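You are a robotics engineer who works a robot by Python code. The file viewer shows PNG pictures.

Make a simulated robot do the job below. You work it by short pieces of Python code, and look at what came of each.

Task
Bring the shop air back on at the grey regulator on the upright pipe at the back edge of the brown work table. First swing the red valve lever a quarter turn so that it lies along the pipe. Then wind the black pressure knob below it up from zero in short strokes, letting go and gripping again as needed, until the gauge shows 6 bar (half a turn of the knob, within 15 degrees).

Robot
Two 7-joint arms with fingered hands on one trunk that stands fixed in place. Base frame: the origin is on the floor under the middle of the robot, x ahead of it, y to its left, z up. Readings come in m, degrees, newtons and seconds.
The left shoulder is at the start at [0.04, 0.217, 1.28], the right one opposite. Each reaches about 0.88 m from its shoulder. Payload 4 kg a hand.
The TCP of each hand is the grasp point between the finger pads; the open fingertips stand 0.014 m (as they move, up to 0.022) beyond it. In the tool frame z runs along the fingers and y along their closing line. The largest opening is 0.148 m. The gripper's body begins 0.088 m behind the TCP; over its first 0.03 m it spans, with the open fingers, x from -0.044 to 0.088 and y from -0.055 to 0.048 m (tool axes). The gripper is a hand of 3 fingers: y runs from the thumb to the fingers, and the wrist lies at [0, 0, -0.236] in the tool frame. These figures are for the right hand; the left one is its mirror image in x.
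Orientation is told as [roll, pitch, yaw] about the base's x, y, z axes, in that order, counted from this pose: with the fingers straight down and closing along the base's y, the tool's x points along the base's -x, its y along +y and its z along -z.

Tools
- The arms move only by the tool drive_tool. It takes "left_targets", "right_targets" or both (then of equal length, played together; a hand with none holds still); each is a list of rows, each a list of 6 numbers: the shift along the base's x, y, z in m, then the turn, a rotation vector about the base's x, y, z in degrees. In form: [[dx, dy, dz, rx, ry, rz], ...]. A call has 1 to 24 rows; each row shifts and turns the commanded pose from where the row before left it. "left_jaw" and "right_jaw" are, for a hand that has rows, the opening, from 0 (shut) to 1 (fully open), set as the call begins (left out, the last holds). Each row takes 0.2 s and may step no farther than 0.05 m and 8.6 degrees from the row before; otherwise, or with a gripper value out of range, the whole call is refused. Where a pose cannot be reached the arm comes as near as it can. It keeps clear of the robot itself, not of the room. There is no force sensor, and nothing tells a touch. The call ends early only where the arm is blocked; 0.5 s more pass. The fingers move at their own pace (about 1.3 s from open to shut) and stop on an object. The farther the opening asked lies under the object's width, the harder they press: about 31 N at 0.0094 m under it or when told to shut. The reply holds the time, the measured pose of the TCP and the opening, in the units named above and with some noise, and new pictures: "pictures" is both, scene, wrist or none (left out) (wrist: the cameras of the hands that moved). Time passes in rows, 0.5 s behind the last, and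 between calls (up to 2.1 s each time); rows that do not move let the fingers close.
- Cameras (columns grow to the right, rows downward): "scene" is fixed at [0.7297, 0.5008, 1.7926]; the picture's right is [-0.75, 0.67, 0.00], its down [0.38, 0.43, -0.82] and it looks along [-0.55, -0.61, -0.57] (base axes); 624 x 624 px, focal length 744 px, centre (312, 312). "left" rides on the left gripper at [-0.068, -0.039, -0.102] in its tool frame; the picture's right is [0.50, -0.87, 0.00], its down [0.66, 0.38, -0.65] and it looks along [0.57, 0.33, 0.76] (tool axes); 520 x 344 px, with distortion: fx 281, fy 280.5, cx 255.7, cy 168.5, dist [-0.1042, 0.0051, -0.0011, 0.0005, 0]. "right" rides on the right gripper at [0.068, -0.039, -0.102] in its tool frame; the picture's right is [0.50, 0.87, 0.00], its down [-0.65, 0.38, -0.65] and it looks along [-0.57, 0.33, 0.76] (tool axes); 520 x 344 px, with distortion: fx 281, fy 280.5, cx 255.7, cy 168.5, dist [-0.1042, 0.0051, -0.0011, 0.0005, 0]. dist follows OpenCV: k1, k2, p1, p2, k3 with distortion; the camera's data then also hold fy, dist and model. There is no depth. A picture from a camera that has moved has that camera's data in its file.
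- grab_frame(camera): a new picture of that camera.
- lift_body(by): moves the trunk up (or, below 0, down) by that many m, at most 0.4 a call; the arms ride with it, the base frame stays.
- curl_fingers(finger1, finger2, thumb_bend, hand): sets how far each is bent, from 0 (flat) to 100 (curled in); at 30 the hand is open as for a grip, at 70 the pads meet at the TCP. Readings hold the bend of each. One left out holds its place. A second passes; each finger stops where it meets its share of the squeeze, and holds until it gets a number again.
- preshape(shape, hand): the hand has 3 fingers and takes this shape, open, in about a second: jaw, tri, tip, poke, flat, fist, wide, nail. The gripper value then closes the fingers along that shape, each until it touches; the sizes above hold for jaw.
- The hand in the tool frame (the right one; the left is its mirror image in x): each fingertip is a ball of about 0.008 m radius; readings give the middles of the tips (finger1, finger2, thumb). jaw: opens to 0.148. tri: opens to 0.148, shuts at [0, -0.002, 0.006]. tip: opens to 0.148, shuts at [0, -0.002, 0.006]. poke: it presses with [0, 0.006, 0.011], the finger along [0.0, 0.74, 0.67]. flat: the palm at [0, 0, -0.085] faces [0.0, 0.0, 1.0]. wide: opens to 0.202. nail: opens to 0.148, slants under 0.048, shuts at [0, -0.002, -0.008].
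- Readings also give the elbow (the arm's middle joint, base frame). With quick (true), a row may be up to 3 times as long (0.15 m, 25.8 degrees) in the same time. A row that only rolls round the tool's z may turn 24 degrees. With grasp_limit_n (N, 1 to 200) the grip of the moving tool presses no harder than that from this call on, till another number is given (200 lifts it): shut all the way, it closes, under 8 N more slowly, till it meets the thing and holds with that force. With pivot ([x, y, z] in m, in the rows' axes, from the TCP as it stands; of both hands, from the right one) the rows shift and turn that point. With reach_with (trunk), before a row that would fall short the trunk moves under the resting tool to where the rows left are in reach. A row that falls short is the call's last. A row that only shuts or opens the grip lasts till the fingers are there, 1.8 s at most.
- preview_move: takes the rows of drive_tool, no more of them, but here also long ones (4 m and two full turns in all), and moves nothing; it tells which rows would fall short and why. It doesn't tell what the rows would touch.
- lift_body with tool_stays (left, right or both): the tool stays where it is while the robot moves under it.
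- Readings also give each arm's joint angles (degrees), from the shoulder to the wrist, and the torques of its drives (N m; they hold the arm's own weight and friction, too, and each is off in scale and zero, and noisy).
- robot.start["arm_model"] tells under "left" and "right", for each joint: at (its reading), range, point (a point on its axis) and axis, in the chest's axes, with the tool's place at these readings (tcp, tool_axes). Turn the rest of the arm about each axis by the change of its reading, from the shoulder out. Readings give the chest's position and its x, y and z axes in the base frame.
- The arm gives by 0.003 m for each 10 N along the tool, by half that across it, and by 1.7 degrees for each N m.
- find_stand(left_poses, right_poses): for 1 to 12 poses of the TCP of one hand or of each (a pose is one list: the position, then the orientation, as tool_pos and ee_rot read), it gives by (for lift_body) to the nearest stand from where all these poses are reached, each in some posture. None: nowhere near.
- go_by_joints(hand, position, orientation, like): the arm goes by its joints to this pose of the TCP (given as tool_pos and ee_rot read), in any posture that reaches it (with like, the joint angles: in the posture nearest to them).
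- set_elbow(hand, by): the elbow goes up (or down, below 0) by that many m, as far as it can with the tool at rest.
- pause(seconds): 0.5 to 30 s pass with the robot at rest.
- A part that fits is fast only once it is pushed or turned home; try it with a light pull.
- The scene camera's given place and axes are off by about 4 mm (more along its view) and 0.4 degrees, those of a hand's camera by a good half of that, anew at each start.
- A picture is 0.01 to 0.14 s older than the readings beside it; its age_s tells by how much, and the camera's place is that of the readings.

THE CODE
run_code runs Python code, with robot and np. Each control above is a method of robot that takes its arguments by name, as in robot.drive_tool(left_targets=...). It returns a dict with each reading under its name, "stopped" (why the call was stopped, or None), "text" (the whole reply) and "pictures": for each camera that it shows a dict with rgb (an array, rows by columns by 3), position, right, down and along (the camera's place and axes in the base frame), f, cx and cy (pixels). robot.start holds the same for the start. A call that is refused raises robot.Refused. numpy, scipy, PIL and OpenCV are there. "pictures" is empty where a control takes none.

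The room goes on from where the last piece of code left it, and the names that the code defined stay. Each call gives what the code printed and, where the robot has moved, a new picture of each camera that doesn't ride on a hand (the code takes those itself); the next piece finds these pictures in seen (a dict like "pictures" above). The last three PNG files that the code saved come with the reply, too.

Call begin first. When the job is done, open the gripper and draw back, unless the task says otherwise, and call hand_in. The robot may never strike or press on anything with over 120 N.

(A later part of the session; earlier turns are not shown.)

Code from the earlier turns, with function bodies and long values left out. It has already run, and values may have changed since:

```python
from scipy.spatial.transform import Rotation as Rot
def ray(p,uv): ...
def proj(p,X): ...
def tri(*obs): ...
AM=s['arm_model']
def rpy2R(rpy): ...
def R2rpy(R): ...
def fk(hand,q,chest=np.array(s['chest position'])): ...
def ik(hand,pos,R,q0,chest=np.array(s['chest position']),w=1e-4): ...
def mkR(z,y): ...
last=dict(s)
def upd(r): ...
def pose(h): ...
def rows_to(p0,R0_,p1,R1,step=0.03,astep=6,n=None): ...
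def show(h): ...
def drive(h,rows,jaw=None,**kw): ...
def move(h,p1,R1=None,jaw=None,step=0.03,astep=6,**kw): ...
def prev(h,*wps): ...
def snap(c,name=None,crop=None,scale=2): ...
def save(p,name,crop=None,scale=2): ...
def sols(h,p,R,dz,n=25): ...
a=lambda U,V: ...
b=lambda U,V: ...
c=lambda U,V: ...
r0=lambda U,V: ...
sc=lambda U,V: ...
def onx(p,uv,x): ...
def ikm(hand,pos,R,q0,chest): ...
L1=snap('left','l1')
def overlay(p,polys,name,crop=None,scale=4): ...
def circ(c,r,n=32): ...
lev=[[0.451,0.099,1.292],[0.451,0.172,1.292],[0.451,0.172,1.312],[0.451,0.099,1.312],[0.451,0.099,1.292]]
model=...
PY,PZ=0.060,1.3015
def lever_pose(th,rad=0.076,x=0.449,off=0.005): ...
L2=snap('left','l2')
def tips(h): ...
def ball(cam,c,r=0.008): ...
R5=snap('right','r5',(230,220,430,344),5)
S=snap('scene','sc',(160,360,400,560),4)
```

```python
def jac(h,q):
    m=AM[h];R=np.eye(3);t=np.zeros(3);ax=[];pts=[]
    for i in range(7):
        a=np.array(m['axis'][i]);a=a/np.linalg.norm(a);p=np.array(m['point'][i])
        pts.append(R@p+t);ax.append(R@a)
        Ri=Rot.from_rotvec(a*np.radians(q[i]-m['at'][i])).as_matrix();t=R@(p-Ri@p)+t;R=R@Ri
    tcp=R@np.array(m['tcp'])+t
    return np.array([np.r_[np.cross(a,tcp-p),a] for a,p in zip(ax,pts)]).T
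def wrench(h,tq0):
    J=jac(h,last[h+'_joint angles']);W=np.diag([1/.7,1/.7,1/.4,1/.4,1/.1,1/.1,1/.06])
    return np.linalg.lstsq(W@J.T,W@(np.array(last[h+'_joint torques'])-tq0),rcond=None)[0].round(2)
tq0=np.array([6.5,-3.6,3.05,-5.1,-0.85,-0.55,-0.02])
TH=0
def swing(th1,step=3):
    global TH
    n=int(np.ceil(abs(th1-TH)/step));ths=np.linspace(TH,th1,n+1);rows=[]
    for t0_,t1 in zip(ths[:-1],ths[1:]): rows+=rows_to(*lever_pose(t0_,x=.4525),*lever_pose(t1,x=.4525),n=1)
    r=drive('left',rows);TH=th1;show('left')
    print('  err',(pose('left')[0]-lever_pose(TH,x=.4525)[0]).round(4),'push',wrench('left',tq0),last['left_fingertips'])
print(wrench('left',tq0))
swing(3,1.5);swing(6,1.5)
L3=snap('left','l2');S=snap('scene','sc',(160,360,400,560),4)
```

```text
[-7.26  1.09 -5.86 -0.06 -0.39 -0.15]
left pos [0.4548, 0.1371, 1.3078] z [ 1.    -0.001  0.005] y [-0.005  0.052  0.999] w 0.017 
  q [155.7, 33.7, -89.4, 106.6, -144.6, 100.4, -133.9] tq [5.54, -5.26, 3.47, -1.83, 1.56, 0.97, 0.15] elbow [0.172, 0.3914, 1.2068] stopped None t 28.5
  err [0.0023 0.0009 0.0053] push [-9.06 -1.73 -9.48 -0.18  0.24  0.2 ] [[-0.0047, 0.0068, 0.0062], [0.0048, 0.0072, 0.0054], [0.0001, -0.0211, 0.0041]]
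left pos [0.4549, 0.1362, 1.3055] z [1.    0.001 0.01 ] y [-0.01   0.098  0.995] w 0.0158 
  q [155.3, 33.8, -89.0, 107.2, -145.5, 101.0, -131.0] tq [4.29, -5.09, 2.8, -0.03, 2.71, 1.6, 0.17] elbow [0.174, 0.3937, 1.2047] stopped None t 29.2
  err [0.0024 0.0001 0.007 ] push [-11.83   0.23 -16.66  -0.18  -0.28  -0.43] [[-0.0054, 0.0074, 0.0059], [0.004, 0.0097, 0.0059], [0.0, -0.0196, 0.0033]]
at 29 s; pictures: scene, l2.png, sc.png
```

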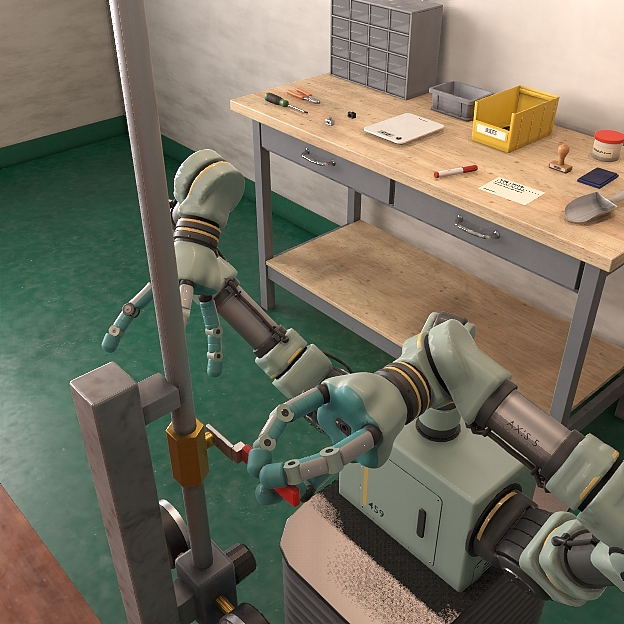

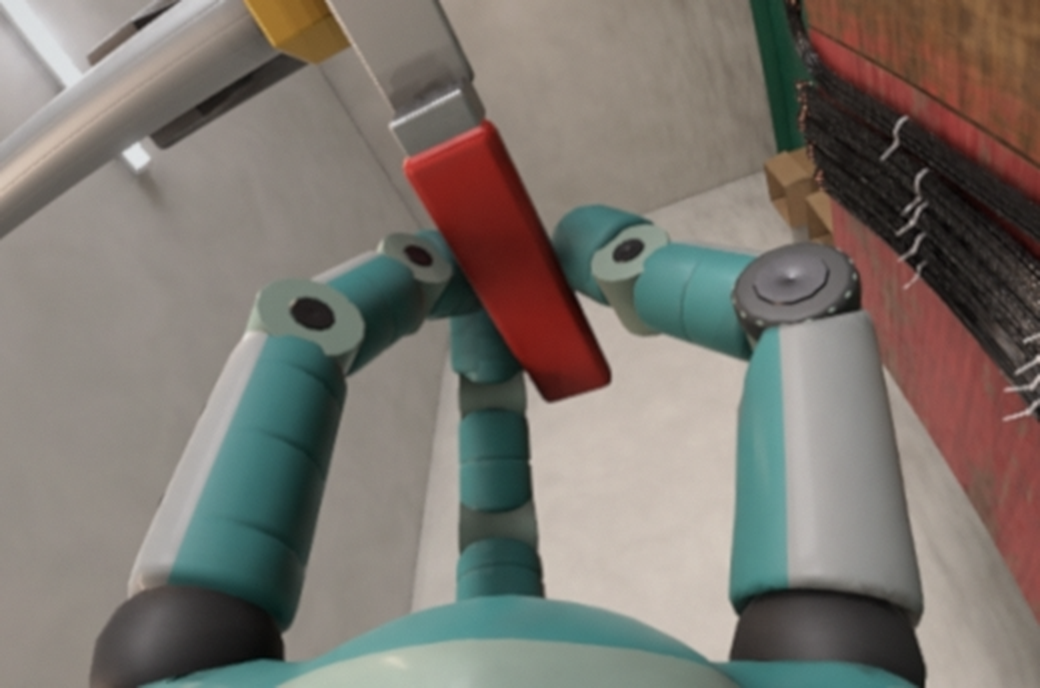

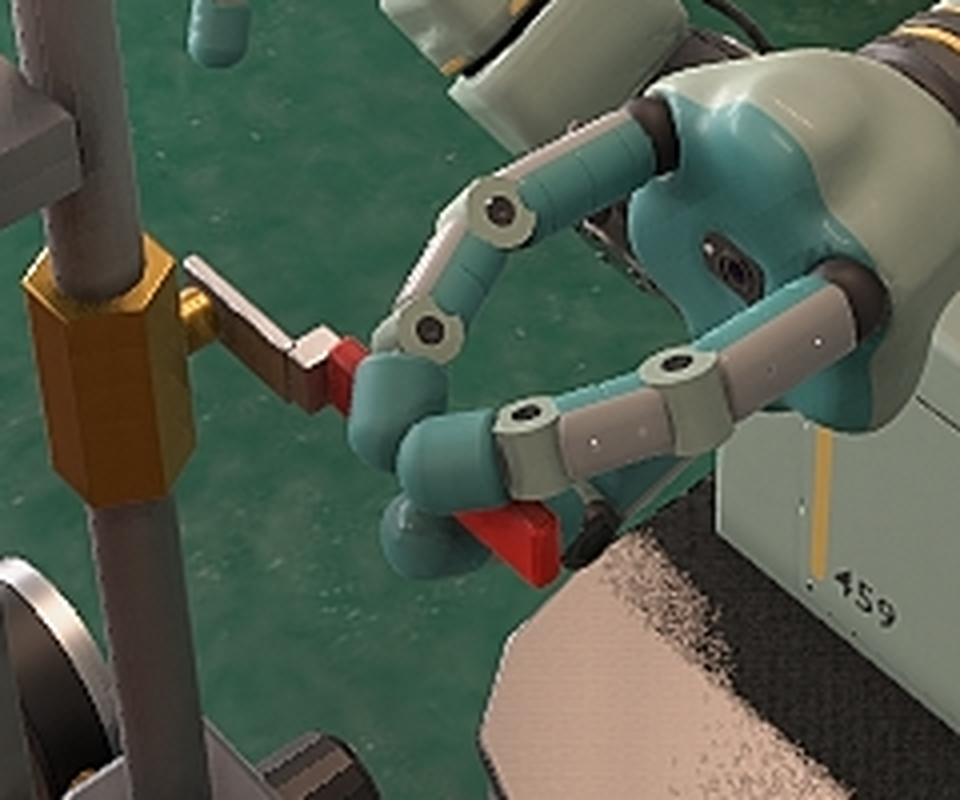

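```python
swing(0,2);swing(-3,1.5);swing(-6,1.5)
L3=snap('left','l2');S=snap('scene','sc',(160,360,400,560),4)
```

```text
left pos [0.4554, 0.1367, 1.308] z [ 1.    -0.002  0.003] y [-0.003  0.005  1.   ] w 0.0166 
  q [156.2, 33.6, -90.0, 106.2, -143.8, 99.8, -136.3] tq [8.71, -4.07, 4.15, -3.3, 0.19, 0.05, -0.04] elbow [0.1691, 0.3929, 1.2054] stopped None t 30.3
  err [0.0029 0.0007 0.0015] push [-8.51  0.3  -3.88  0.03  0.16 -0.14] [[-0.0057, 0.0041, 0.0061], [0.0057, 0.0061, 0.0067], [-0.0003, -0.0209, 0.004]]
left pos [0.4563, 0.1355, 1.309] z [ 1.  0. -0.] y [ 0.    -0.047  0.999] w 0.0166 
  q [156.9, 33.3, -90.7, 105.7, -143.0, 99.2, -139.1] tq [10.14, -3.4, 4.97, -4.47, -1.0, -0.51, -0.1] elbow [0.1657, 0.3936, 1.209] stopped None t 31.3
  err [ 0.0038 -0.0001 -0.0015] push [-7.96  0.97  0.15  0.08 -0.04  0.01] [[-0.0038, 0.0035, 0.0051], [0.0063, 0.004, 0.0047], [-0.0005, -0.0226, 0.0048]]
left pos [0.4554, 0.1335, 1.3101] z [ 1.    -0.004 -0.009] y [ 0.008 -0.099  0.995] w 0.0163 
  q [156.8, 33.1, -90.2, 104.4, -142.2, 99.0, -143.2] tq [12.19, -3.13, 5.81, -5.62, -2.05, -1.11, -0.18] elbow [0.1658, 0.3897, 1.2055] stopped None t 32.4
  err [ 0.0029 -0.0016 -0.0043] push [-7.76  0.72  5.04  0.16  0.06  0.27] [[-0.0037, 0.003, 0.0057], [0.0072, 0.0017, 0.0057], [-0.0003, -0.0242, 0.0048]]
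at 32 s; pictures: scene, l2.png, sc.png
```

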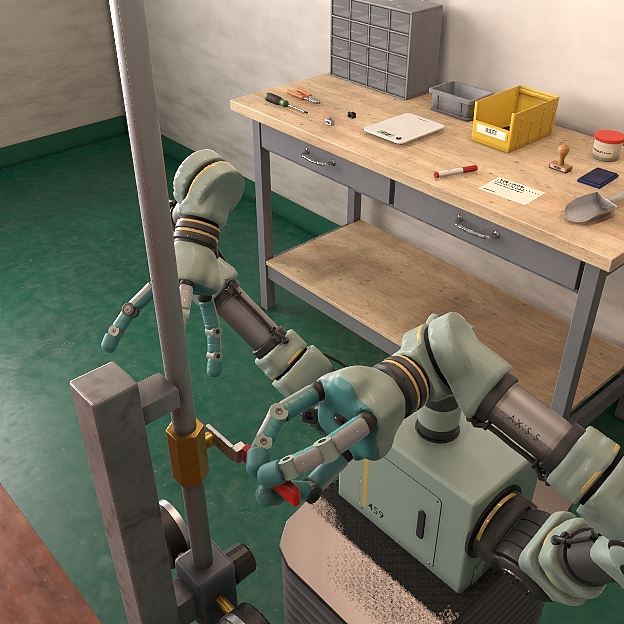

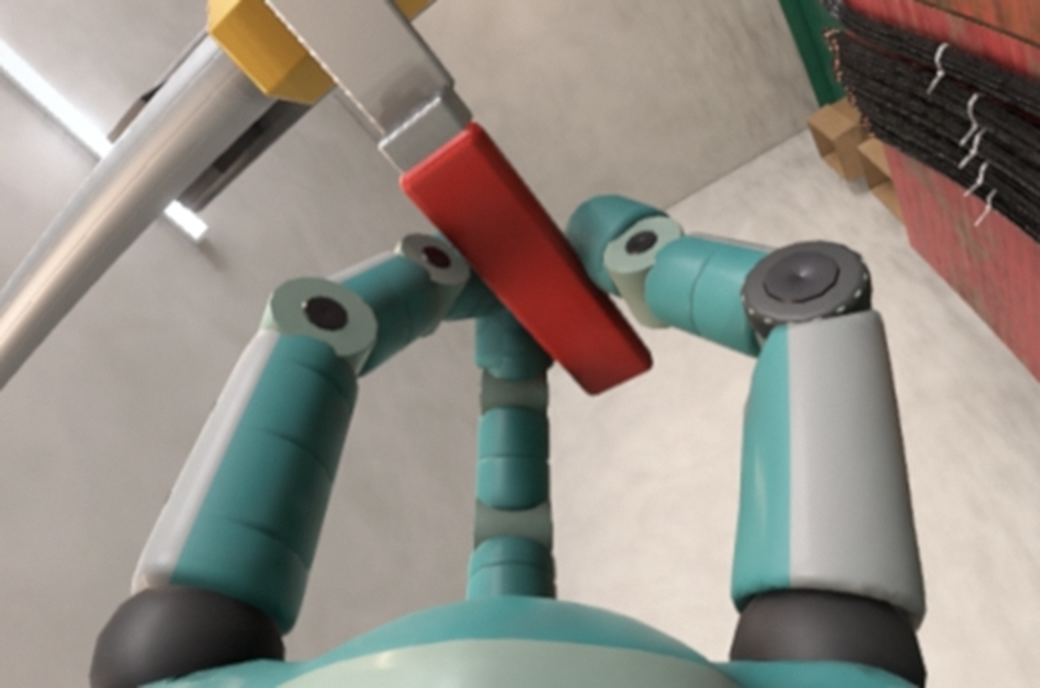

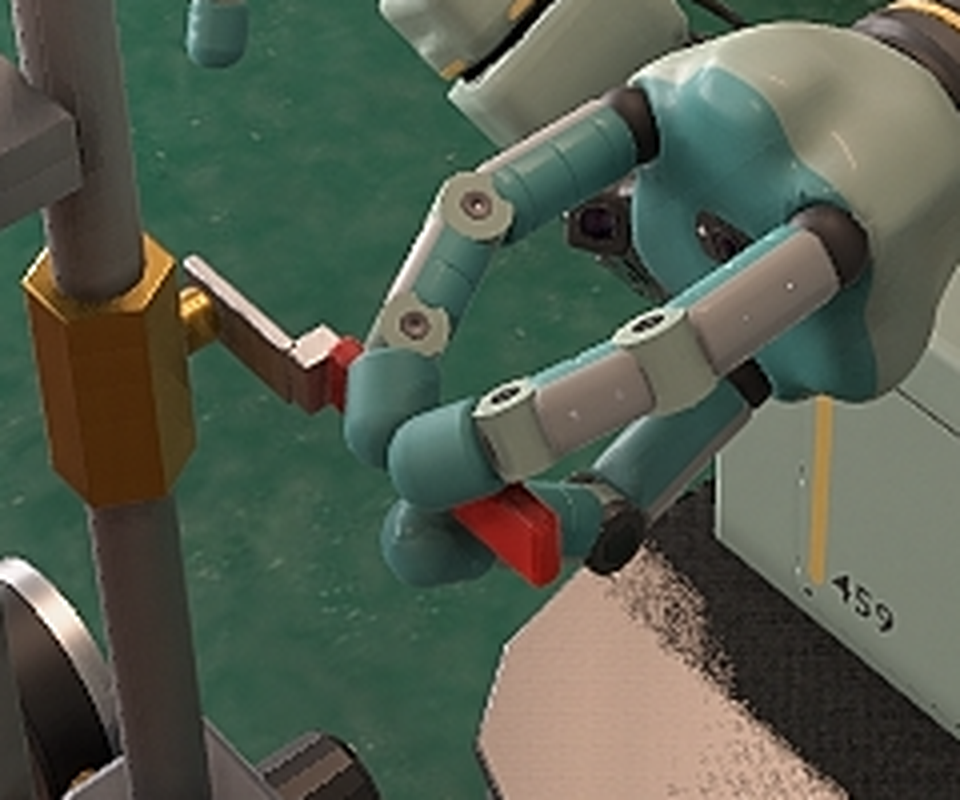

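```python
for t in (-9,-12,-15):
    swing(t,1.5)
    if wrench('left',tq0)[2]>15: break
L3=snap('left','l2');S=snap('scene','sc',(160,360,400,560),4)
```

```text
left pos [0.4564, 0.1335, 1.3146] z [ 1.    -0.002 -0.012] y [ 0.012 -0.15   0.989] w 0.0163 
  q [157.4, 32.5, -90.8, 103.3, -141.4, 98.5, -146.2] tq [11.73, -3.34, 5.78, -5.69, -2.02, -1.33, -0.17] elbow [0.1625, 0.3866, 1.2099] stopped None t 33.2
  err [ 0.0039 -0.0008 -0.0037] push [-6.44  0.35  5.35  0.15  0.07  0.05] [[-0.0037, 0.003, 0.0057], [0.0072, 0.0017, 0.0057], [-0.0003, -0.0242, 0.0048]]
left pos [0.4564, 0.133, 1.3194] z [ 1.    -0.    -0.009] y [ 0.008 -0.199  0.98 ] w 0.0163 
  q [158.1, 32.1, -91.5, 102.5, -140.8, 97.9, -149.1] tq [11.66, -3.24, 5.89, -5.97, -2.03, -1.41, -0.16] elbow [0.1615, 0.3847, 1.2129] stopped None t 34.0
  err [ 0.0039 -0.0003 -0.0028] push [-5.94  0.42  6.31  0.14  0.25 -0.08] [[-0.0037, 0.003, 0.0057], [0.0072, 0.0017, 0.0057], [-0.0003, -0.0242, 0.0048]]
left pos [0.4566, 0.1325, 1.322] z [ 1.    -0.003 -0.008] y [ 0.007 -0.255  0.967] w 0.0163 
  q [158.6, 31.8, -92.0, 101.6, -139.9, 96.9, -152.5] tq [11.7, -3.45, 5.48, -5.82, -1.97, -1.49, -0.15] elbow [0.1596, 0.3835, 1.2161] stopped None t 34.8
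  err [ 0.0041  0.0004 -0.004 ] push [-5.21  0.13  5.6   0.14  0.09 -0.13] [[-0.0037, 0.003, 0.0057], [0.0072, 0.0017, 0.0057], [-0.0003, -0.0242, 0.0048]]
at 35 s; pictures: scene, l2.png, sc.png
```

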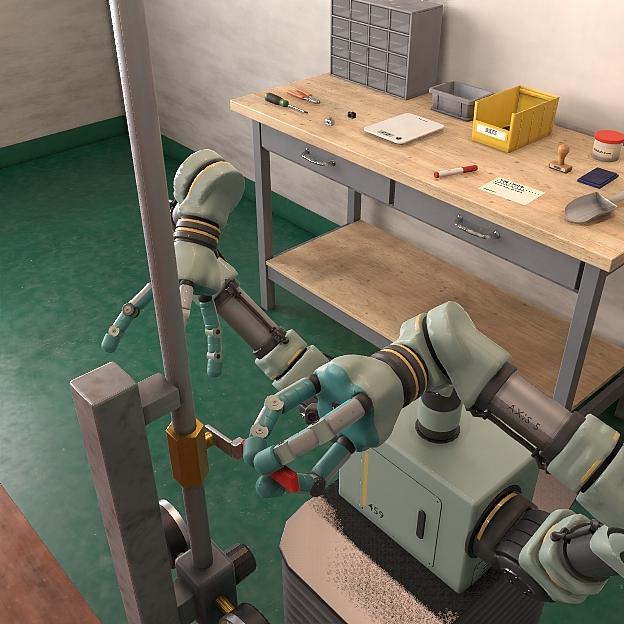

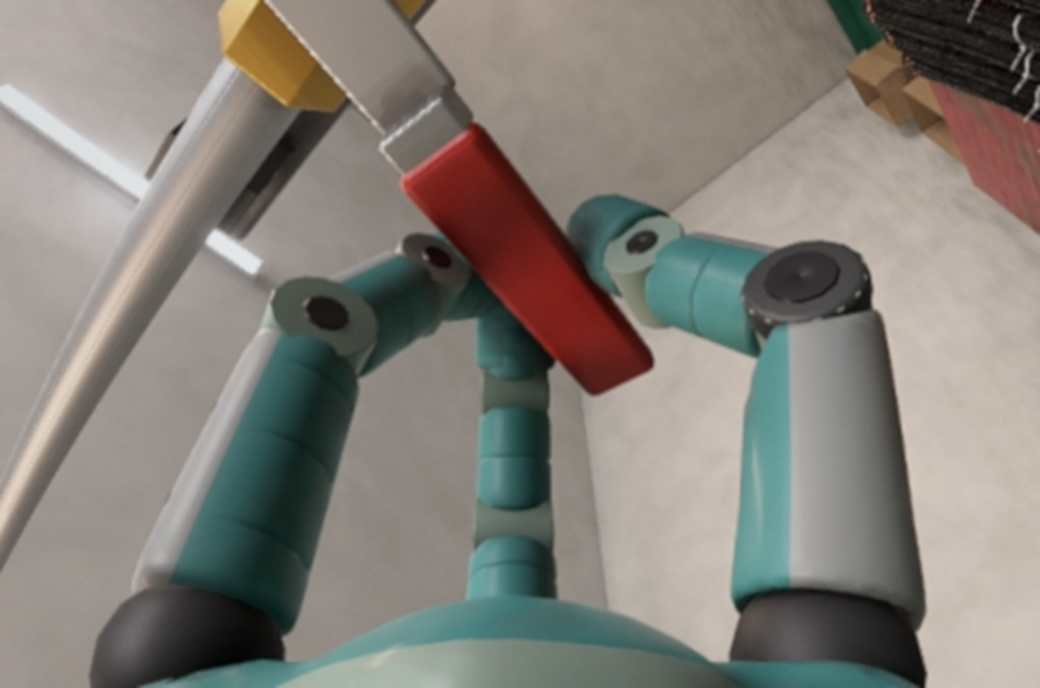

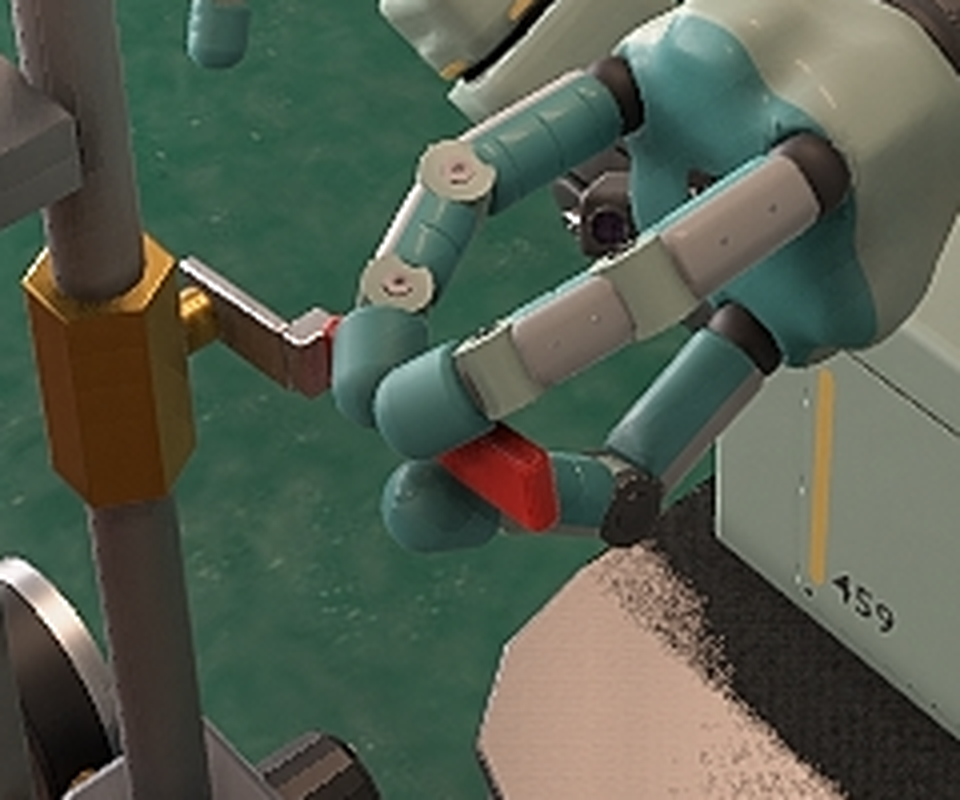

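```python
swing(-11,2)
drive('left',[[0]*6]*3,jaw=0.45);show('left')
p,R=pose('left');move('left',[0.385,p[1],p[2]],step=0.012)
S=snap('scene','sc',(160,360,400,560),4);R5=snap('right','r5',(230,220,430,344),5)
def lever_pose2(th,rad=0.076,x=0.451,off=0.005):
    Q=Rot.from_rotvec([-th,0,0],degrees=True).as_matrix()
    return np.array([x,PY,PZ])+Q@np.array([0,rad,-off]),Q@mkR((1,0,0),(0,0,-1))
def levmodel(th):
    Q=Rot.from_rotvec([-th,0,0],degrees=True).as_matrix();c=np.array([0,0.0612,1.3015])
    return [[c+Q@(np.array(v)-c-[0,0,0.001]) for v in lev]]
overlay(S,levmodel(-9),'a',(190,400,340,530),6)
p,R=pose('left');pm,Rm=lever_pose2(-9,x=0.385)
Rmid=Rot.from_rotvec([-90,0,0],degrees=True).as_matrix()@R
prev('left',(p,Rmid),(pm,Rm),*[lever_pose2(t) for t in (-9,-30,-50,-70,-85,-98)],lever_pose2(-92,x=0.37))
```

```text
left pos [0.4559, 0.1325, 1.3222] z [ 1.  0. -0.] y [ 0.    -0.191  0.982] w 0.0152 
  q [158.1, 32.2, -91.4, 102.4, -141.0, 97.5, -148.6] tq [7.98, -3.11, 4.53, -2.84, 0.14, 0.17, 0.09] elbow [0.1639, 0.3887, 1.212] stopped None t 35.9
  err [ 0.0034 -0.0011  0.0013] push [-9.81  2.82 -7.56 -0.11 -0.72 -0.67] [[-0.0039, 0.0042, 0.0057], [0.0064, 0.0039, 0.0053], [-0.0007, -0.0226, 0.0043]]
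left pos [0.4509, 0.1328, 1.3212] z [ 1.    -0.003 -0.002] y [ 0.001 -0.193  0.981] w 0.0671 
  q [158.2, 32.2, -91.4, 102.6, -140.8, 97.8, -148.6] tq [7.12, -2.86, 3.35, -4.61, -0.89, -0.53, 0.03] elbow [0.1624, 0.3849, 1.2108] stopped None t 37.2
left pos [0.3862, 0.1329, 1.322] z [ 1.    -0.003 -0.   ] y [-0.001 -0.193  0.981] w 0.0671 
  q [165.6, 33.6, -90.1, 107.9, -136.5, 103.8, -148.7] tq [4.66, -3.35, 2.4, -5.03, -0.78, -0.43, -0.02] elbow [0.1238, 0.395, 1.2196] stopped None t 39.0
every row is in reach
left fingertips at the last pose, as now bent (base frame): [[0.375, 0.082, 1.414], [0.375, 0.085, 1.342], [0.375, 0.022, 1.376]]
at 39 s; pictures: scene, sc.png, r5.png, a.png
```

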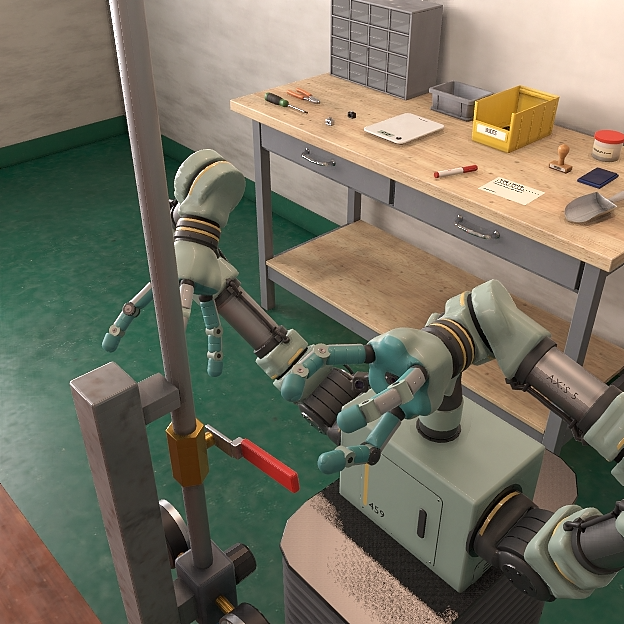

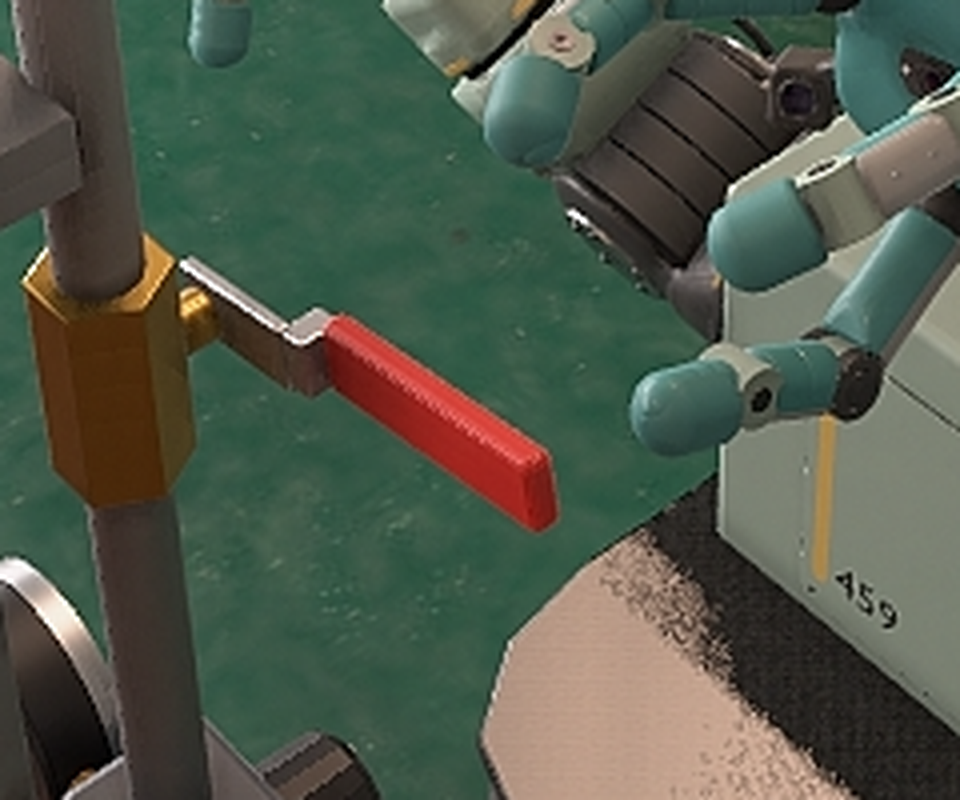

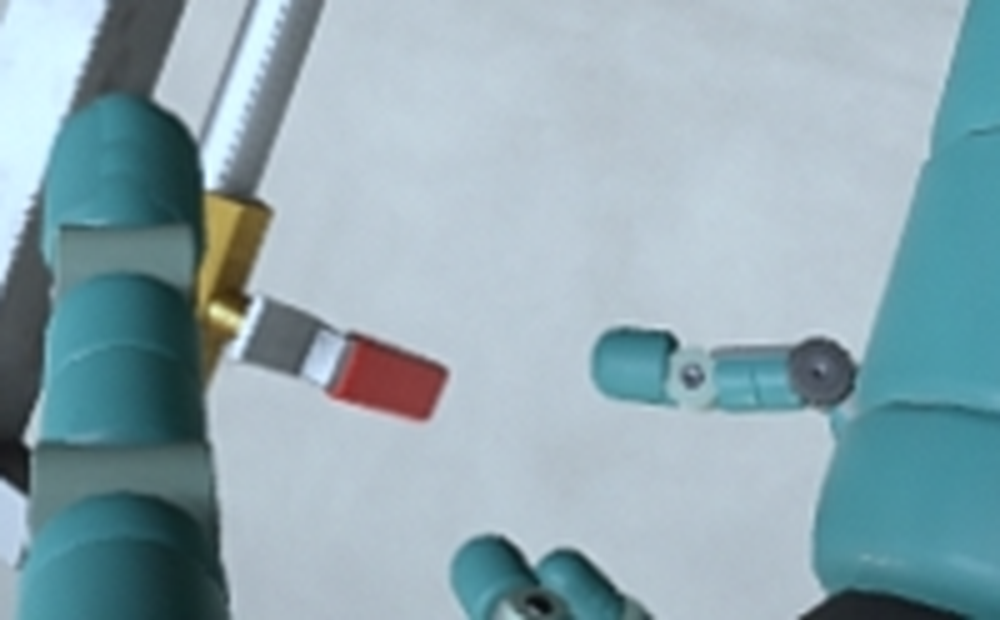

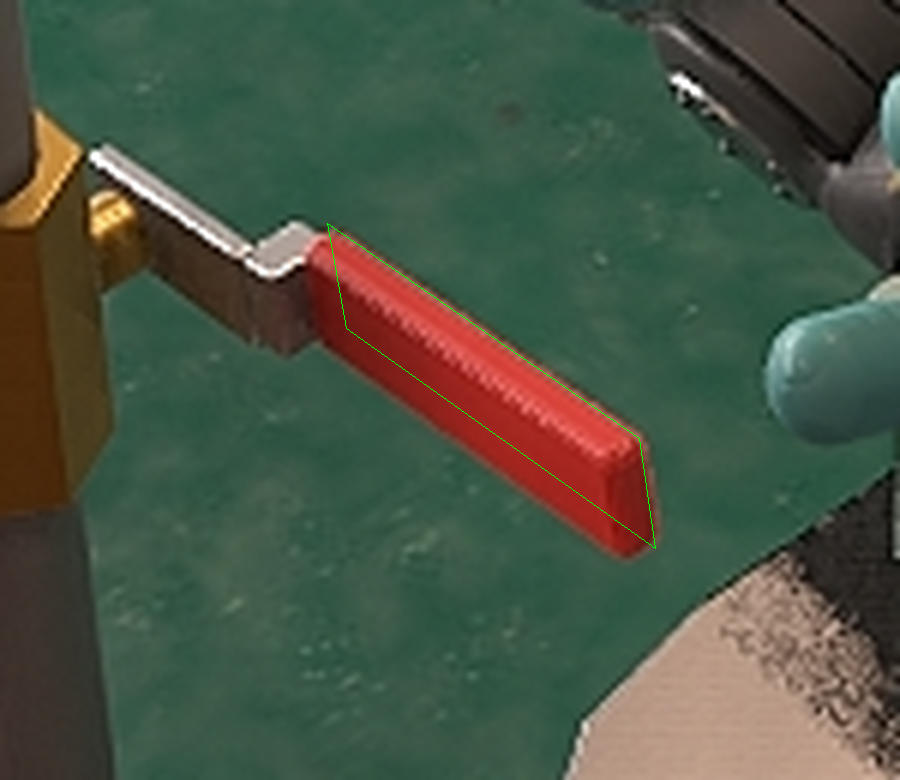

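```python
def lever_pose2(th,rad=0.076,x=0.4515,off=0.007):
    Q=Rot.from_rotvec([-th,0,0],degrees=True).as_matrix()
    return np.array([x,PY,PZ])+Q@np.array([0,rad,-off]),Q@mkR((1,0,0),(0,0,-1))
move('left',p,Rmid,astep=8)
move('left',*lever_pose2(-9,x=0.385),astep=8,jaw=0.5)
move('left',*lever_pose2(-9,x=0.42),step=0.012)
move('left',*lever_pose2(-9),step=0.008)
tq0=np.array(last['left_joint torques'])
L3=snap('left','l2');S=snap('scene','sc',(160,360,400,560),4);R5=snap('right','r5',(230,220,430,344),5)
```

```text
left pos [0.386, 0.1329, 1.323] z [ 1.    -0.001  0.006] y [-0.001  0.982  0.187] w 0.0671 
  q [153.3, 32.1, -72.9, 108.2, -153.4, 122.1, -71.8] tq [5.78, -2.14, 2.84, -4.71, -0.74, -0.7, 0.01] elbow [0.1782, 0.3841, 1.2049] stopped None t 42.1
left pos [0.3832, 0.1364, 1.3047] z [ 1. -0. -0.] y [-0.     0.16  -0.987] w 0.0735 
  q [151.0, 32.9, -70.6, 111.9, -156.2, 126.0, 19.1] tq [6.04, -2.63, 2.6, -4.35, -0.91, -0.59, 0.0] elbow [0.189, 0.3916, 1.1976] stopped None t 45.1
left pos [0.4221, 0.1357, 1.3065] z [ 1.     0.002 -0.002] y [-0.002  0.16  -0.987] w 0.0735 
  q [148.5, 32.8, -73.7, 109.0, -155.8, 118.9, 21.4] tq [6.75, -3.14, 2.85, -4.31, -0.98, -0.74, 0.01] elbow [0.2029, 0.3905, 1.1903] stopped None t 46.6
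left pos [0.4505, 0.1374, 1.3069] z [ 1.    -0.006  0.003] y [ 0.004  0.153 -0.988] w 0.0735 
  q [147.2, 33.0, -76.7, 106.6, -154.4, 112.2, 24.4] tq [7.95, -3.39, 3.19, -3.87, -0.94, -0.7, 0.09] elbow [0.2097, 0.3909, 1.1843] stopped None t 47.8
at 48 s; pictures: scene, l2.png, sc.png, r5.png
```

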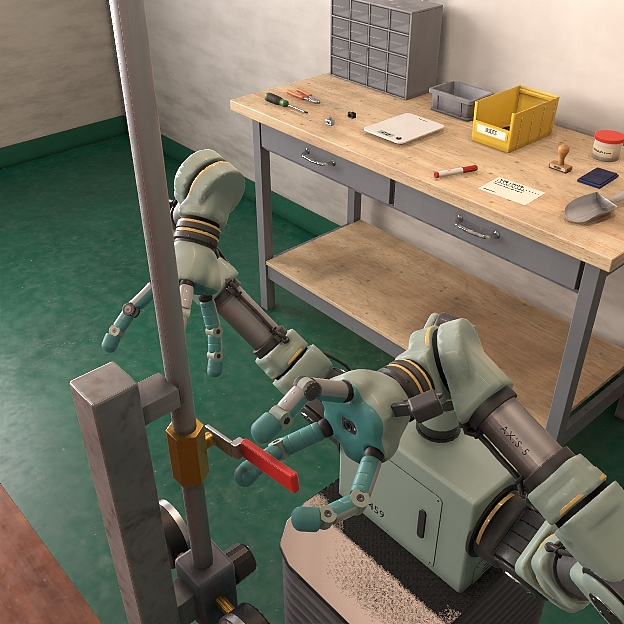

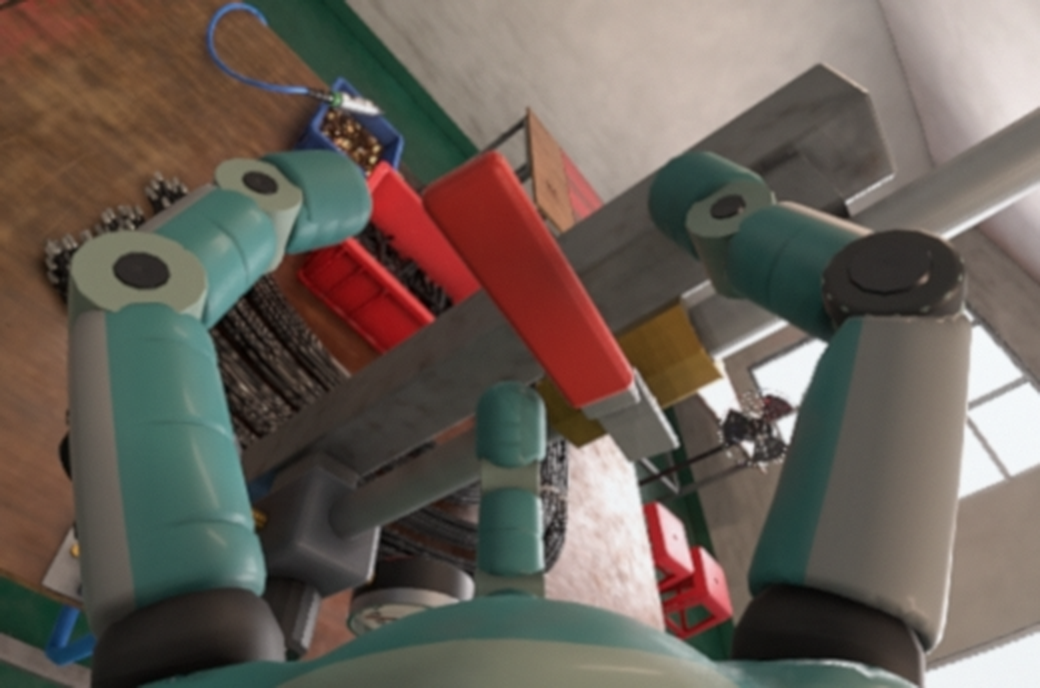

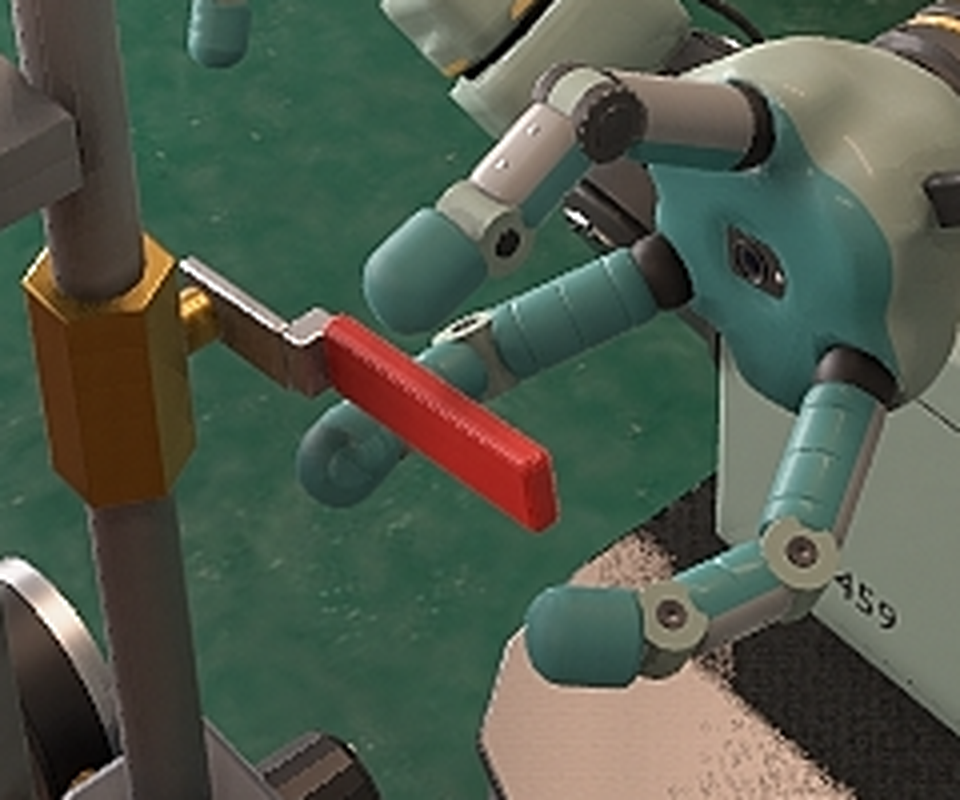

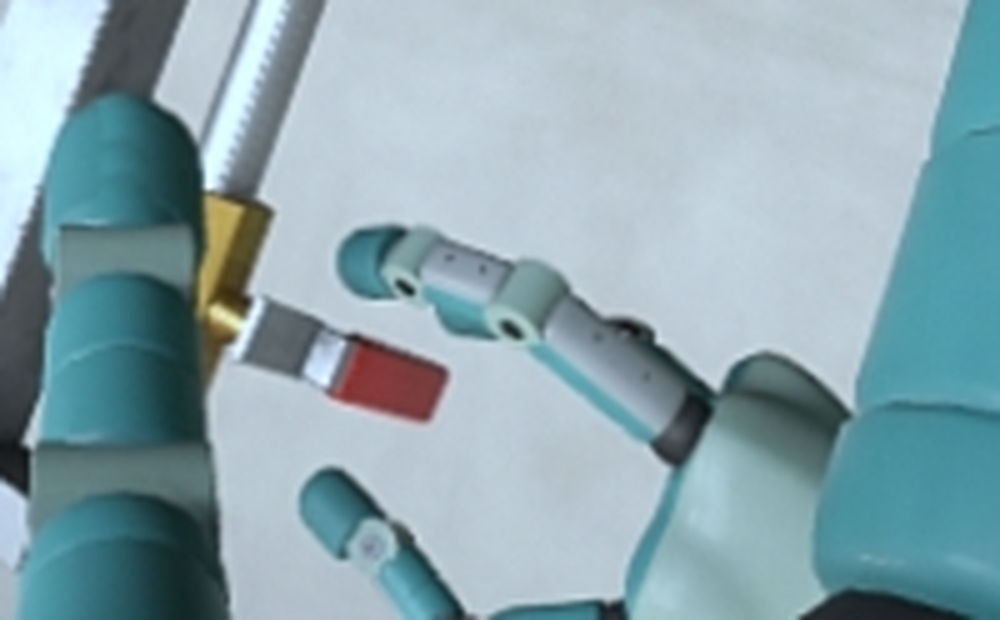

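```python
drive('left',[[0]*6]*2,jaw=0.0,grasp_limit_n=20);upd(robot.pause(seconds=0.6));show('left');print(last['left_fingertips'],wrench('left',tq0))
TH=-9
def swing(th1,step=3):
    global TH
    n=int(np.ceil(abs(th1-TH)/step));ths=np.linspace(TH,th1,n+1);rows=[]
    for t0_,t1 in zip(ths[:-1],ths[1:]): rows+=rows_to(*lever_pose2(t0_),*lever_pose2(t1),n=1)
    r=drive('left',rows);TH=th1;show('left');w=wrench('left',tq0)
    print('  th',TH,'err',(pose('left')[0]-lever_pose2(TH)[0]).round(4),'push',w,last['left_fingertips']);return w
for t in (-20,-40,-60):
    w=swing(t)
    if np.linalg.norm(w[:3])>25 or last['left_gripper_width']<0.008: break
L3=snap('left','l2');S=snap('scene','sc',(140,330,380,530),4)
```

```text
left pos [0.4545, 0.1366, 1.3058] z [ 1.    -0.005 -0.003] y [-0.003  0.155 -0.988] w 0.0199 
  q [147.2, 32.9, -76.7, 106.3, -154.3, 112.1, 24.2] tq [13.16, -1.52, 6.19, -4.69, -1.99, -1.1, -0.06] elbow [0.2106, 0.3898, 1.1875] stopped None t 52.0
[[-0.0081, 0.0077, 0.0014], [0.0038, 0.0061, 0.0049], [-0.0005, -0.0204, 0.0043]] [-7.74  3.5   6.5   0.16  0.67 -0.14]
left pos [0.4544, 0.1343, 1.3195] z [ 1.     0.001 -0.008] y [-0.008  0.331 -0.944] w 0.0191 
  q [149.7, 31.8, -79.0, 103.0, -151.4, 109.7, 13.9] tq [14.2, -2.61, 6.63, -5.42, -2.41, -1.73, -0.05] elbow [0.1986, 0.3862, 1.1913] stopped None t 53.3
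  th -20 err [ 0.0029  0.0005 -0.0014] push [-6.03  0.36 11.26  0.14  1.17  0.18] [[-0.0083, 0.0075, 0.0021], [0.0033, 0.0067, 0.0053], [-0.0005, -0.0204, 0.0043]]
left pos [0.4551, 0.1241, 1.3426] z [ 1.     0.001 -0.009] y [-0.008  0.639 -0.769] w 0.0191 
  q [153.7, 29.1, -82.9, 96.6, -146.2, 104.8, -6.0] tq [13.48, -2.83, 6.36, -5.47, -2.46, -1.98, -0.09] elbow [0.1838, 0.3691, 1.2116] stopped None t 55.3
  th -40 err [ 0.0036  0.0014 -0.0024] push [-4.28 -0.06 10.93  0.18  0.93  0.02] [[-0.0072, 0.009, 0.0024], [0.0033, 0.0067, 0.0053], [-0.0005, -0.0204, 0.0043]]
left pos [0.4549, 0.1069, 1.3624] z [ 1.     0.    -0.005] y [-0.003  0.863 -0.506] w 0.019 
  q [157.2, 25.6, -86.9, 91.0, -141.9, 100.8, -24.7] tq [13.61, -2.63, 6.36, -4.86, -2.45, -2.13, -0.1] elbow [0.172, 0.3491, 1.2299] stopped None t 57.2
  th -60 err [ 0.0034  0.0028 -0.0014] push [-5.38  0.95  7.66  0.19  0.08 -0.42] [[-0.0072, 0.009, 0.0024], [0.004, 0.007, 0.0056], [-0.0005, -0.0204, 0.0043]]
at 57 s; pictures: scene, l2.png, sc.png
```

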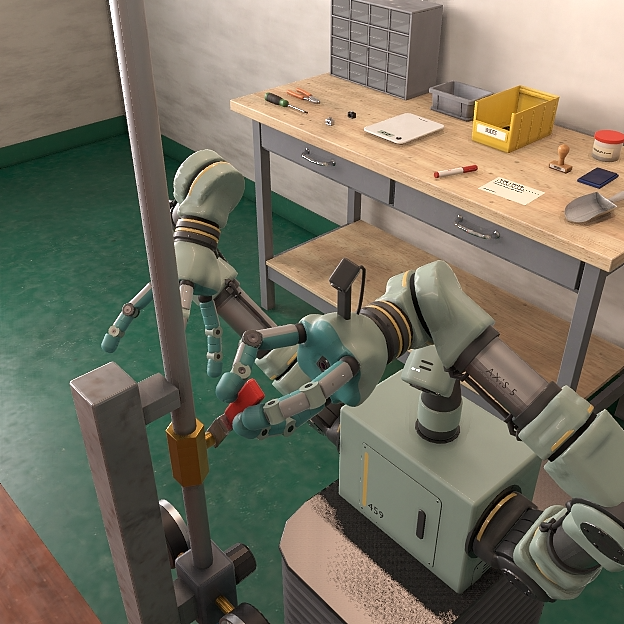

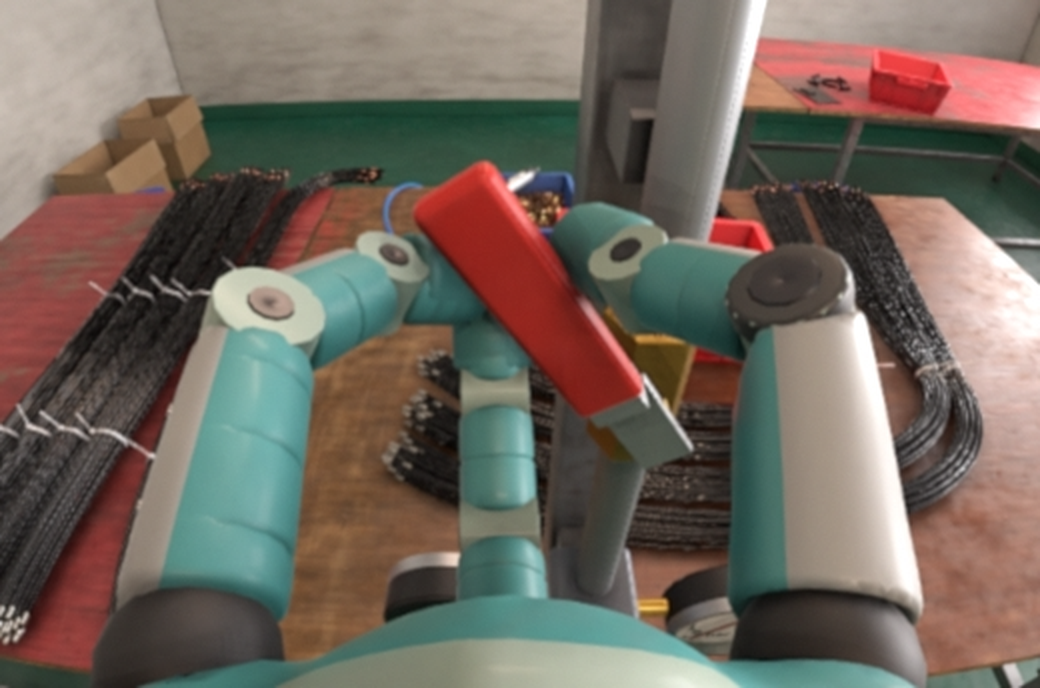

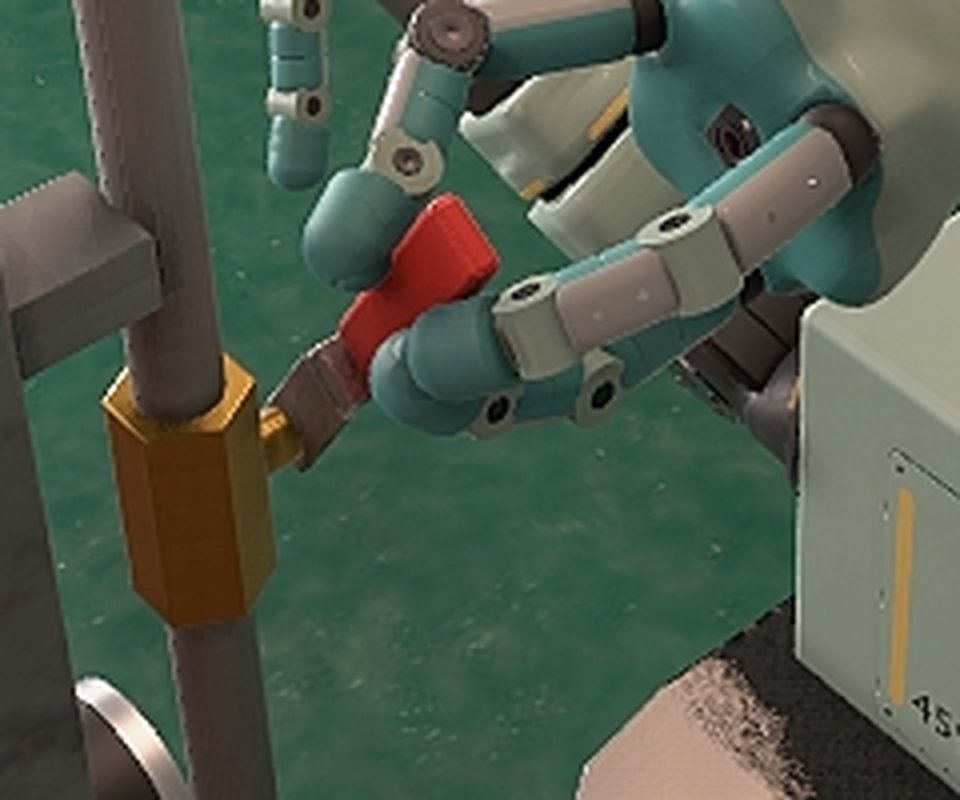

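```python
for t in (-72,-82,-88,-91,-94,-96):
    w=swing(t,2)
    if abs(w[1])>12 or np.linalg.norm(w[:3])>25: break
L3=snap('left','l2');S=snap('scene','sc',(120,300,360,500),4)
```

```text
left pos [0.4552, 0.0941, 1.3699] z [ 1.    -0.003 -0.008] y [ 0.     0.948 -0.319] w 0.019 
  q [158.9, 23.1, -89.0, 87.8, -139.2, 98.6, -35.8] tq [13.03, -2.72, 6.68, -4.91, -1.97, -2.1, -0.05] elbow [0.1661, 0.3362, 1.2361] stopped None t 59.1
  th -72 err [ 0.0037  0.004  -0.0017] push [-5.2   0.72  7.94  0.14  0.46 -0.84] [[-0.0072, 0.009, 0.0024], [0.004, 0.007, 0.0056], [-0.0005, -0.0204, 0.0043]]
left pos [0.4556, 0.0813, 1.3738] z [ 1.     0.001 -0.007] y [-0.002  0.989 -0.148] w 0.019 
  q [160.2, 21.0, -90.8, 85.7, -137.4, 97.1, -44.7] tq [12.54, -3.31, 6.44, -4.59, -1.34, -2.07, -0.06] elbow [0.1613, 0.3193, 1.2432] stopped None t 60.5
  th -82 err [ 0.0041  0.0038 -0.002 ] push [-4.49 -0.2   7.32  0.15  0.77 -1.15] [[-0.0072, 0.009, 0.0024], [0.004, 0.007, 0.0056], [-0.0005, -0.0204, 0.0043]]
left pos [0.4551, 0.0752, 1.3758] z [ 1.     0.002 -0.008] y [-0.002  0.999 -0.045] w 0.019 
  q [161.0, 19.8, -92.0, 84.5, -136.3, 96.3, -50.0] tq [11.6, -3.63, 6.34, -4.39, -1.1, -1.63, -0.07] elbow [0.157, 0.3105, 1.2455] stopped None t 61.6
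  th -88 err [ 0.0036  0.0056 -0.0014] push [-4.84 -0.89  6.43  0.15  0.98 -0.72] [[-0.0079, 0.0105, 0.0026], [0.004, 0.007, 0.0056], [-0.0005, -0.0204, 0.0043]]
left pos [0.455, 0.0709, 1.3772] z [ 1.     0.    -0.008] y [0.    1.    0.003] w 0.019 
  q [161.2, 19.3, -92.4, 84.2, -135.8, 95.7, -52.4] tq [11.01, -3.52, 5.79, -3.59, -0.67, -1.69, -0.04] elbow [0.1582, 0.31, 1.2461] stopped None t 62.4
  th -91 err [ 0.0035  0.0052 -0.0004] push [-4.44  0.67  2.29  0.13  0.27 -1.52] [[-0.0079, 0.0105, 0.0026], [0.004, 0.007, 0.0056], [-0.0005, -0.0204, 0.0043]]
left pos [0.4557, 0.0679, 1.3772] z [ 1.     0.002 -0.006] y [-0.002  0.998  0.061] w 0.019 
  q [161.6, 18.6, -93.1, 83.7, -135.3, 95.3, -55.2] tq [10.8, -2.28, 6.46, -3.54, -0.94, -1.82, -0.08] elbow [0.154, 0.3059, 1.2475] stopped None t 63.5
  th -94 err [ 0.0042  0.0062 -0.0006] push [-5.91  3.71  0.56  0.17 -0.37 -2.2 ] [[-0.0079, 0.0105, 0.0026], [0.004, 0.007, 0.0056], [-0.0005, -0.0204, 0.0043]]
left pos [0.4558, 0.0657, 1.3788] z [ 1.     0.004 -0.006] y [-0.003  0.996  0.094] w 0.0191 
  q [161.9, 18.2, -93.5, 83.4, -135.0, 95.1, -56.8] tq [10.68, -3.33, 6.87, -3.2, -0.92, -2.0, 0.0] elbow [0.1516, 0.2994, 1.2494] stopped None t 64.5
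  th -96 err [0.0043 0.0067 0.001 ] push [-5.88  1.66  0.34  0.09 -0.52 -2.  ] [[-0.0063, 0.0102, 0.0016], [0.004, 0.007, 0.0056], [0.0006, -0.0189, 0.0049]]
at 64 s; pictures: scene, l2.png, sc.png
```

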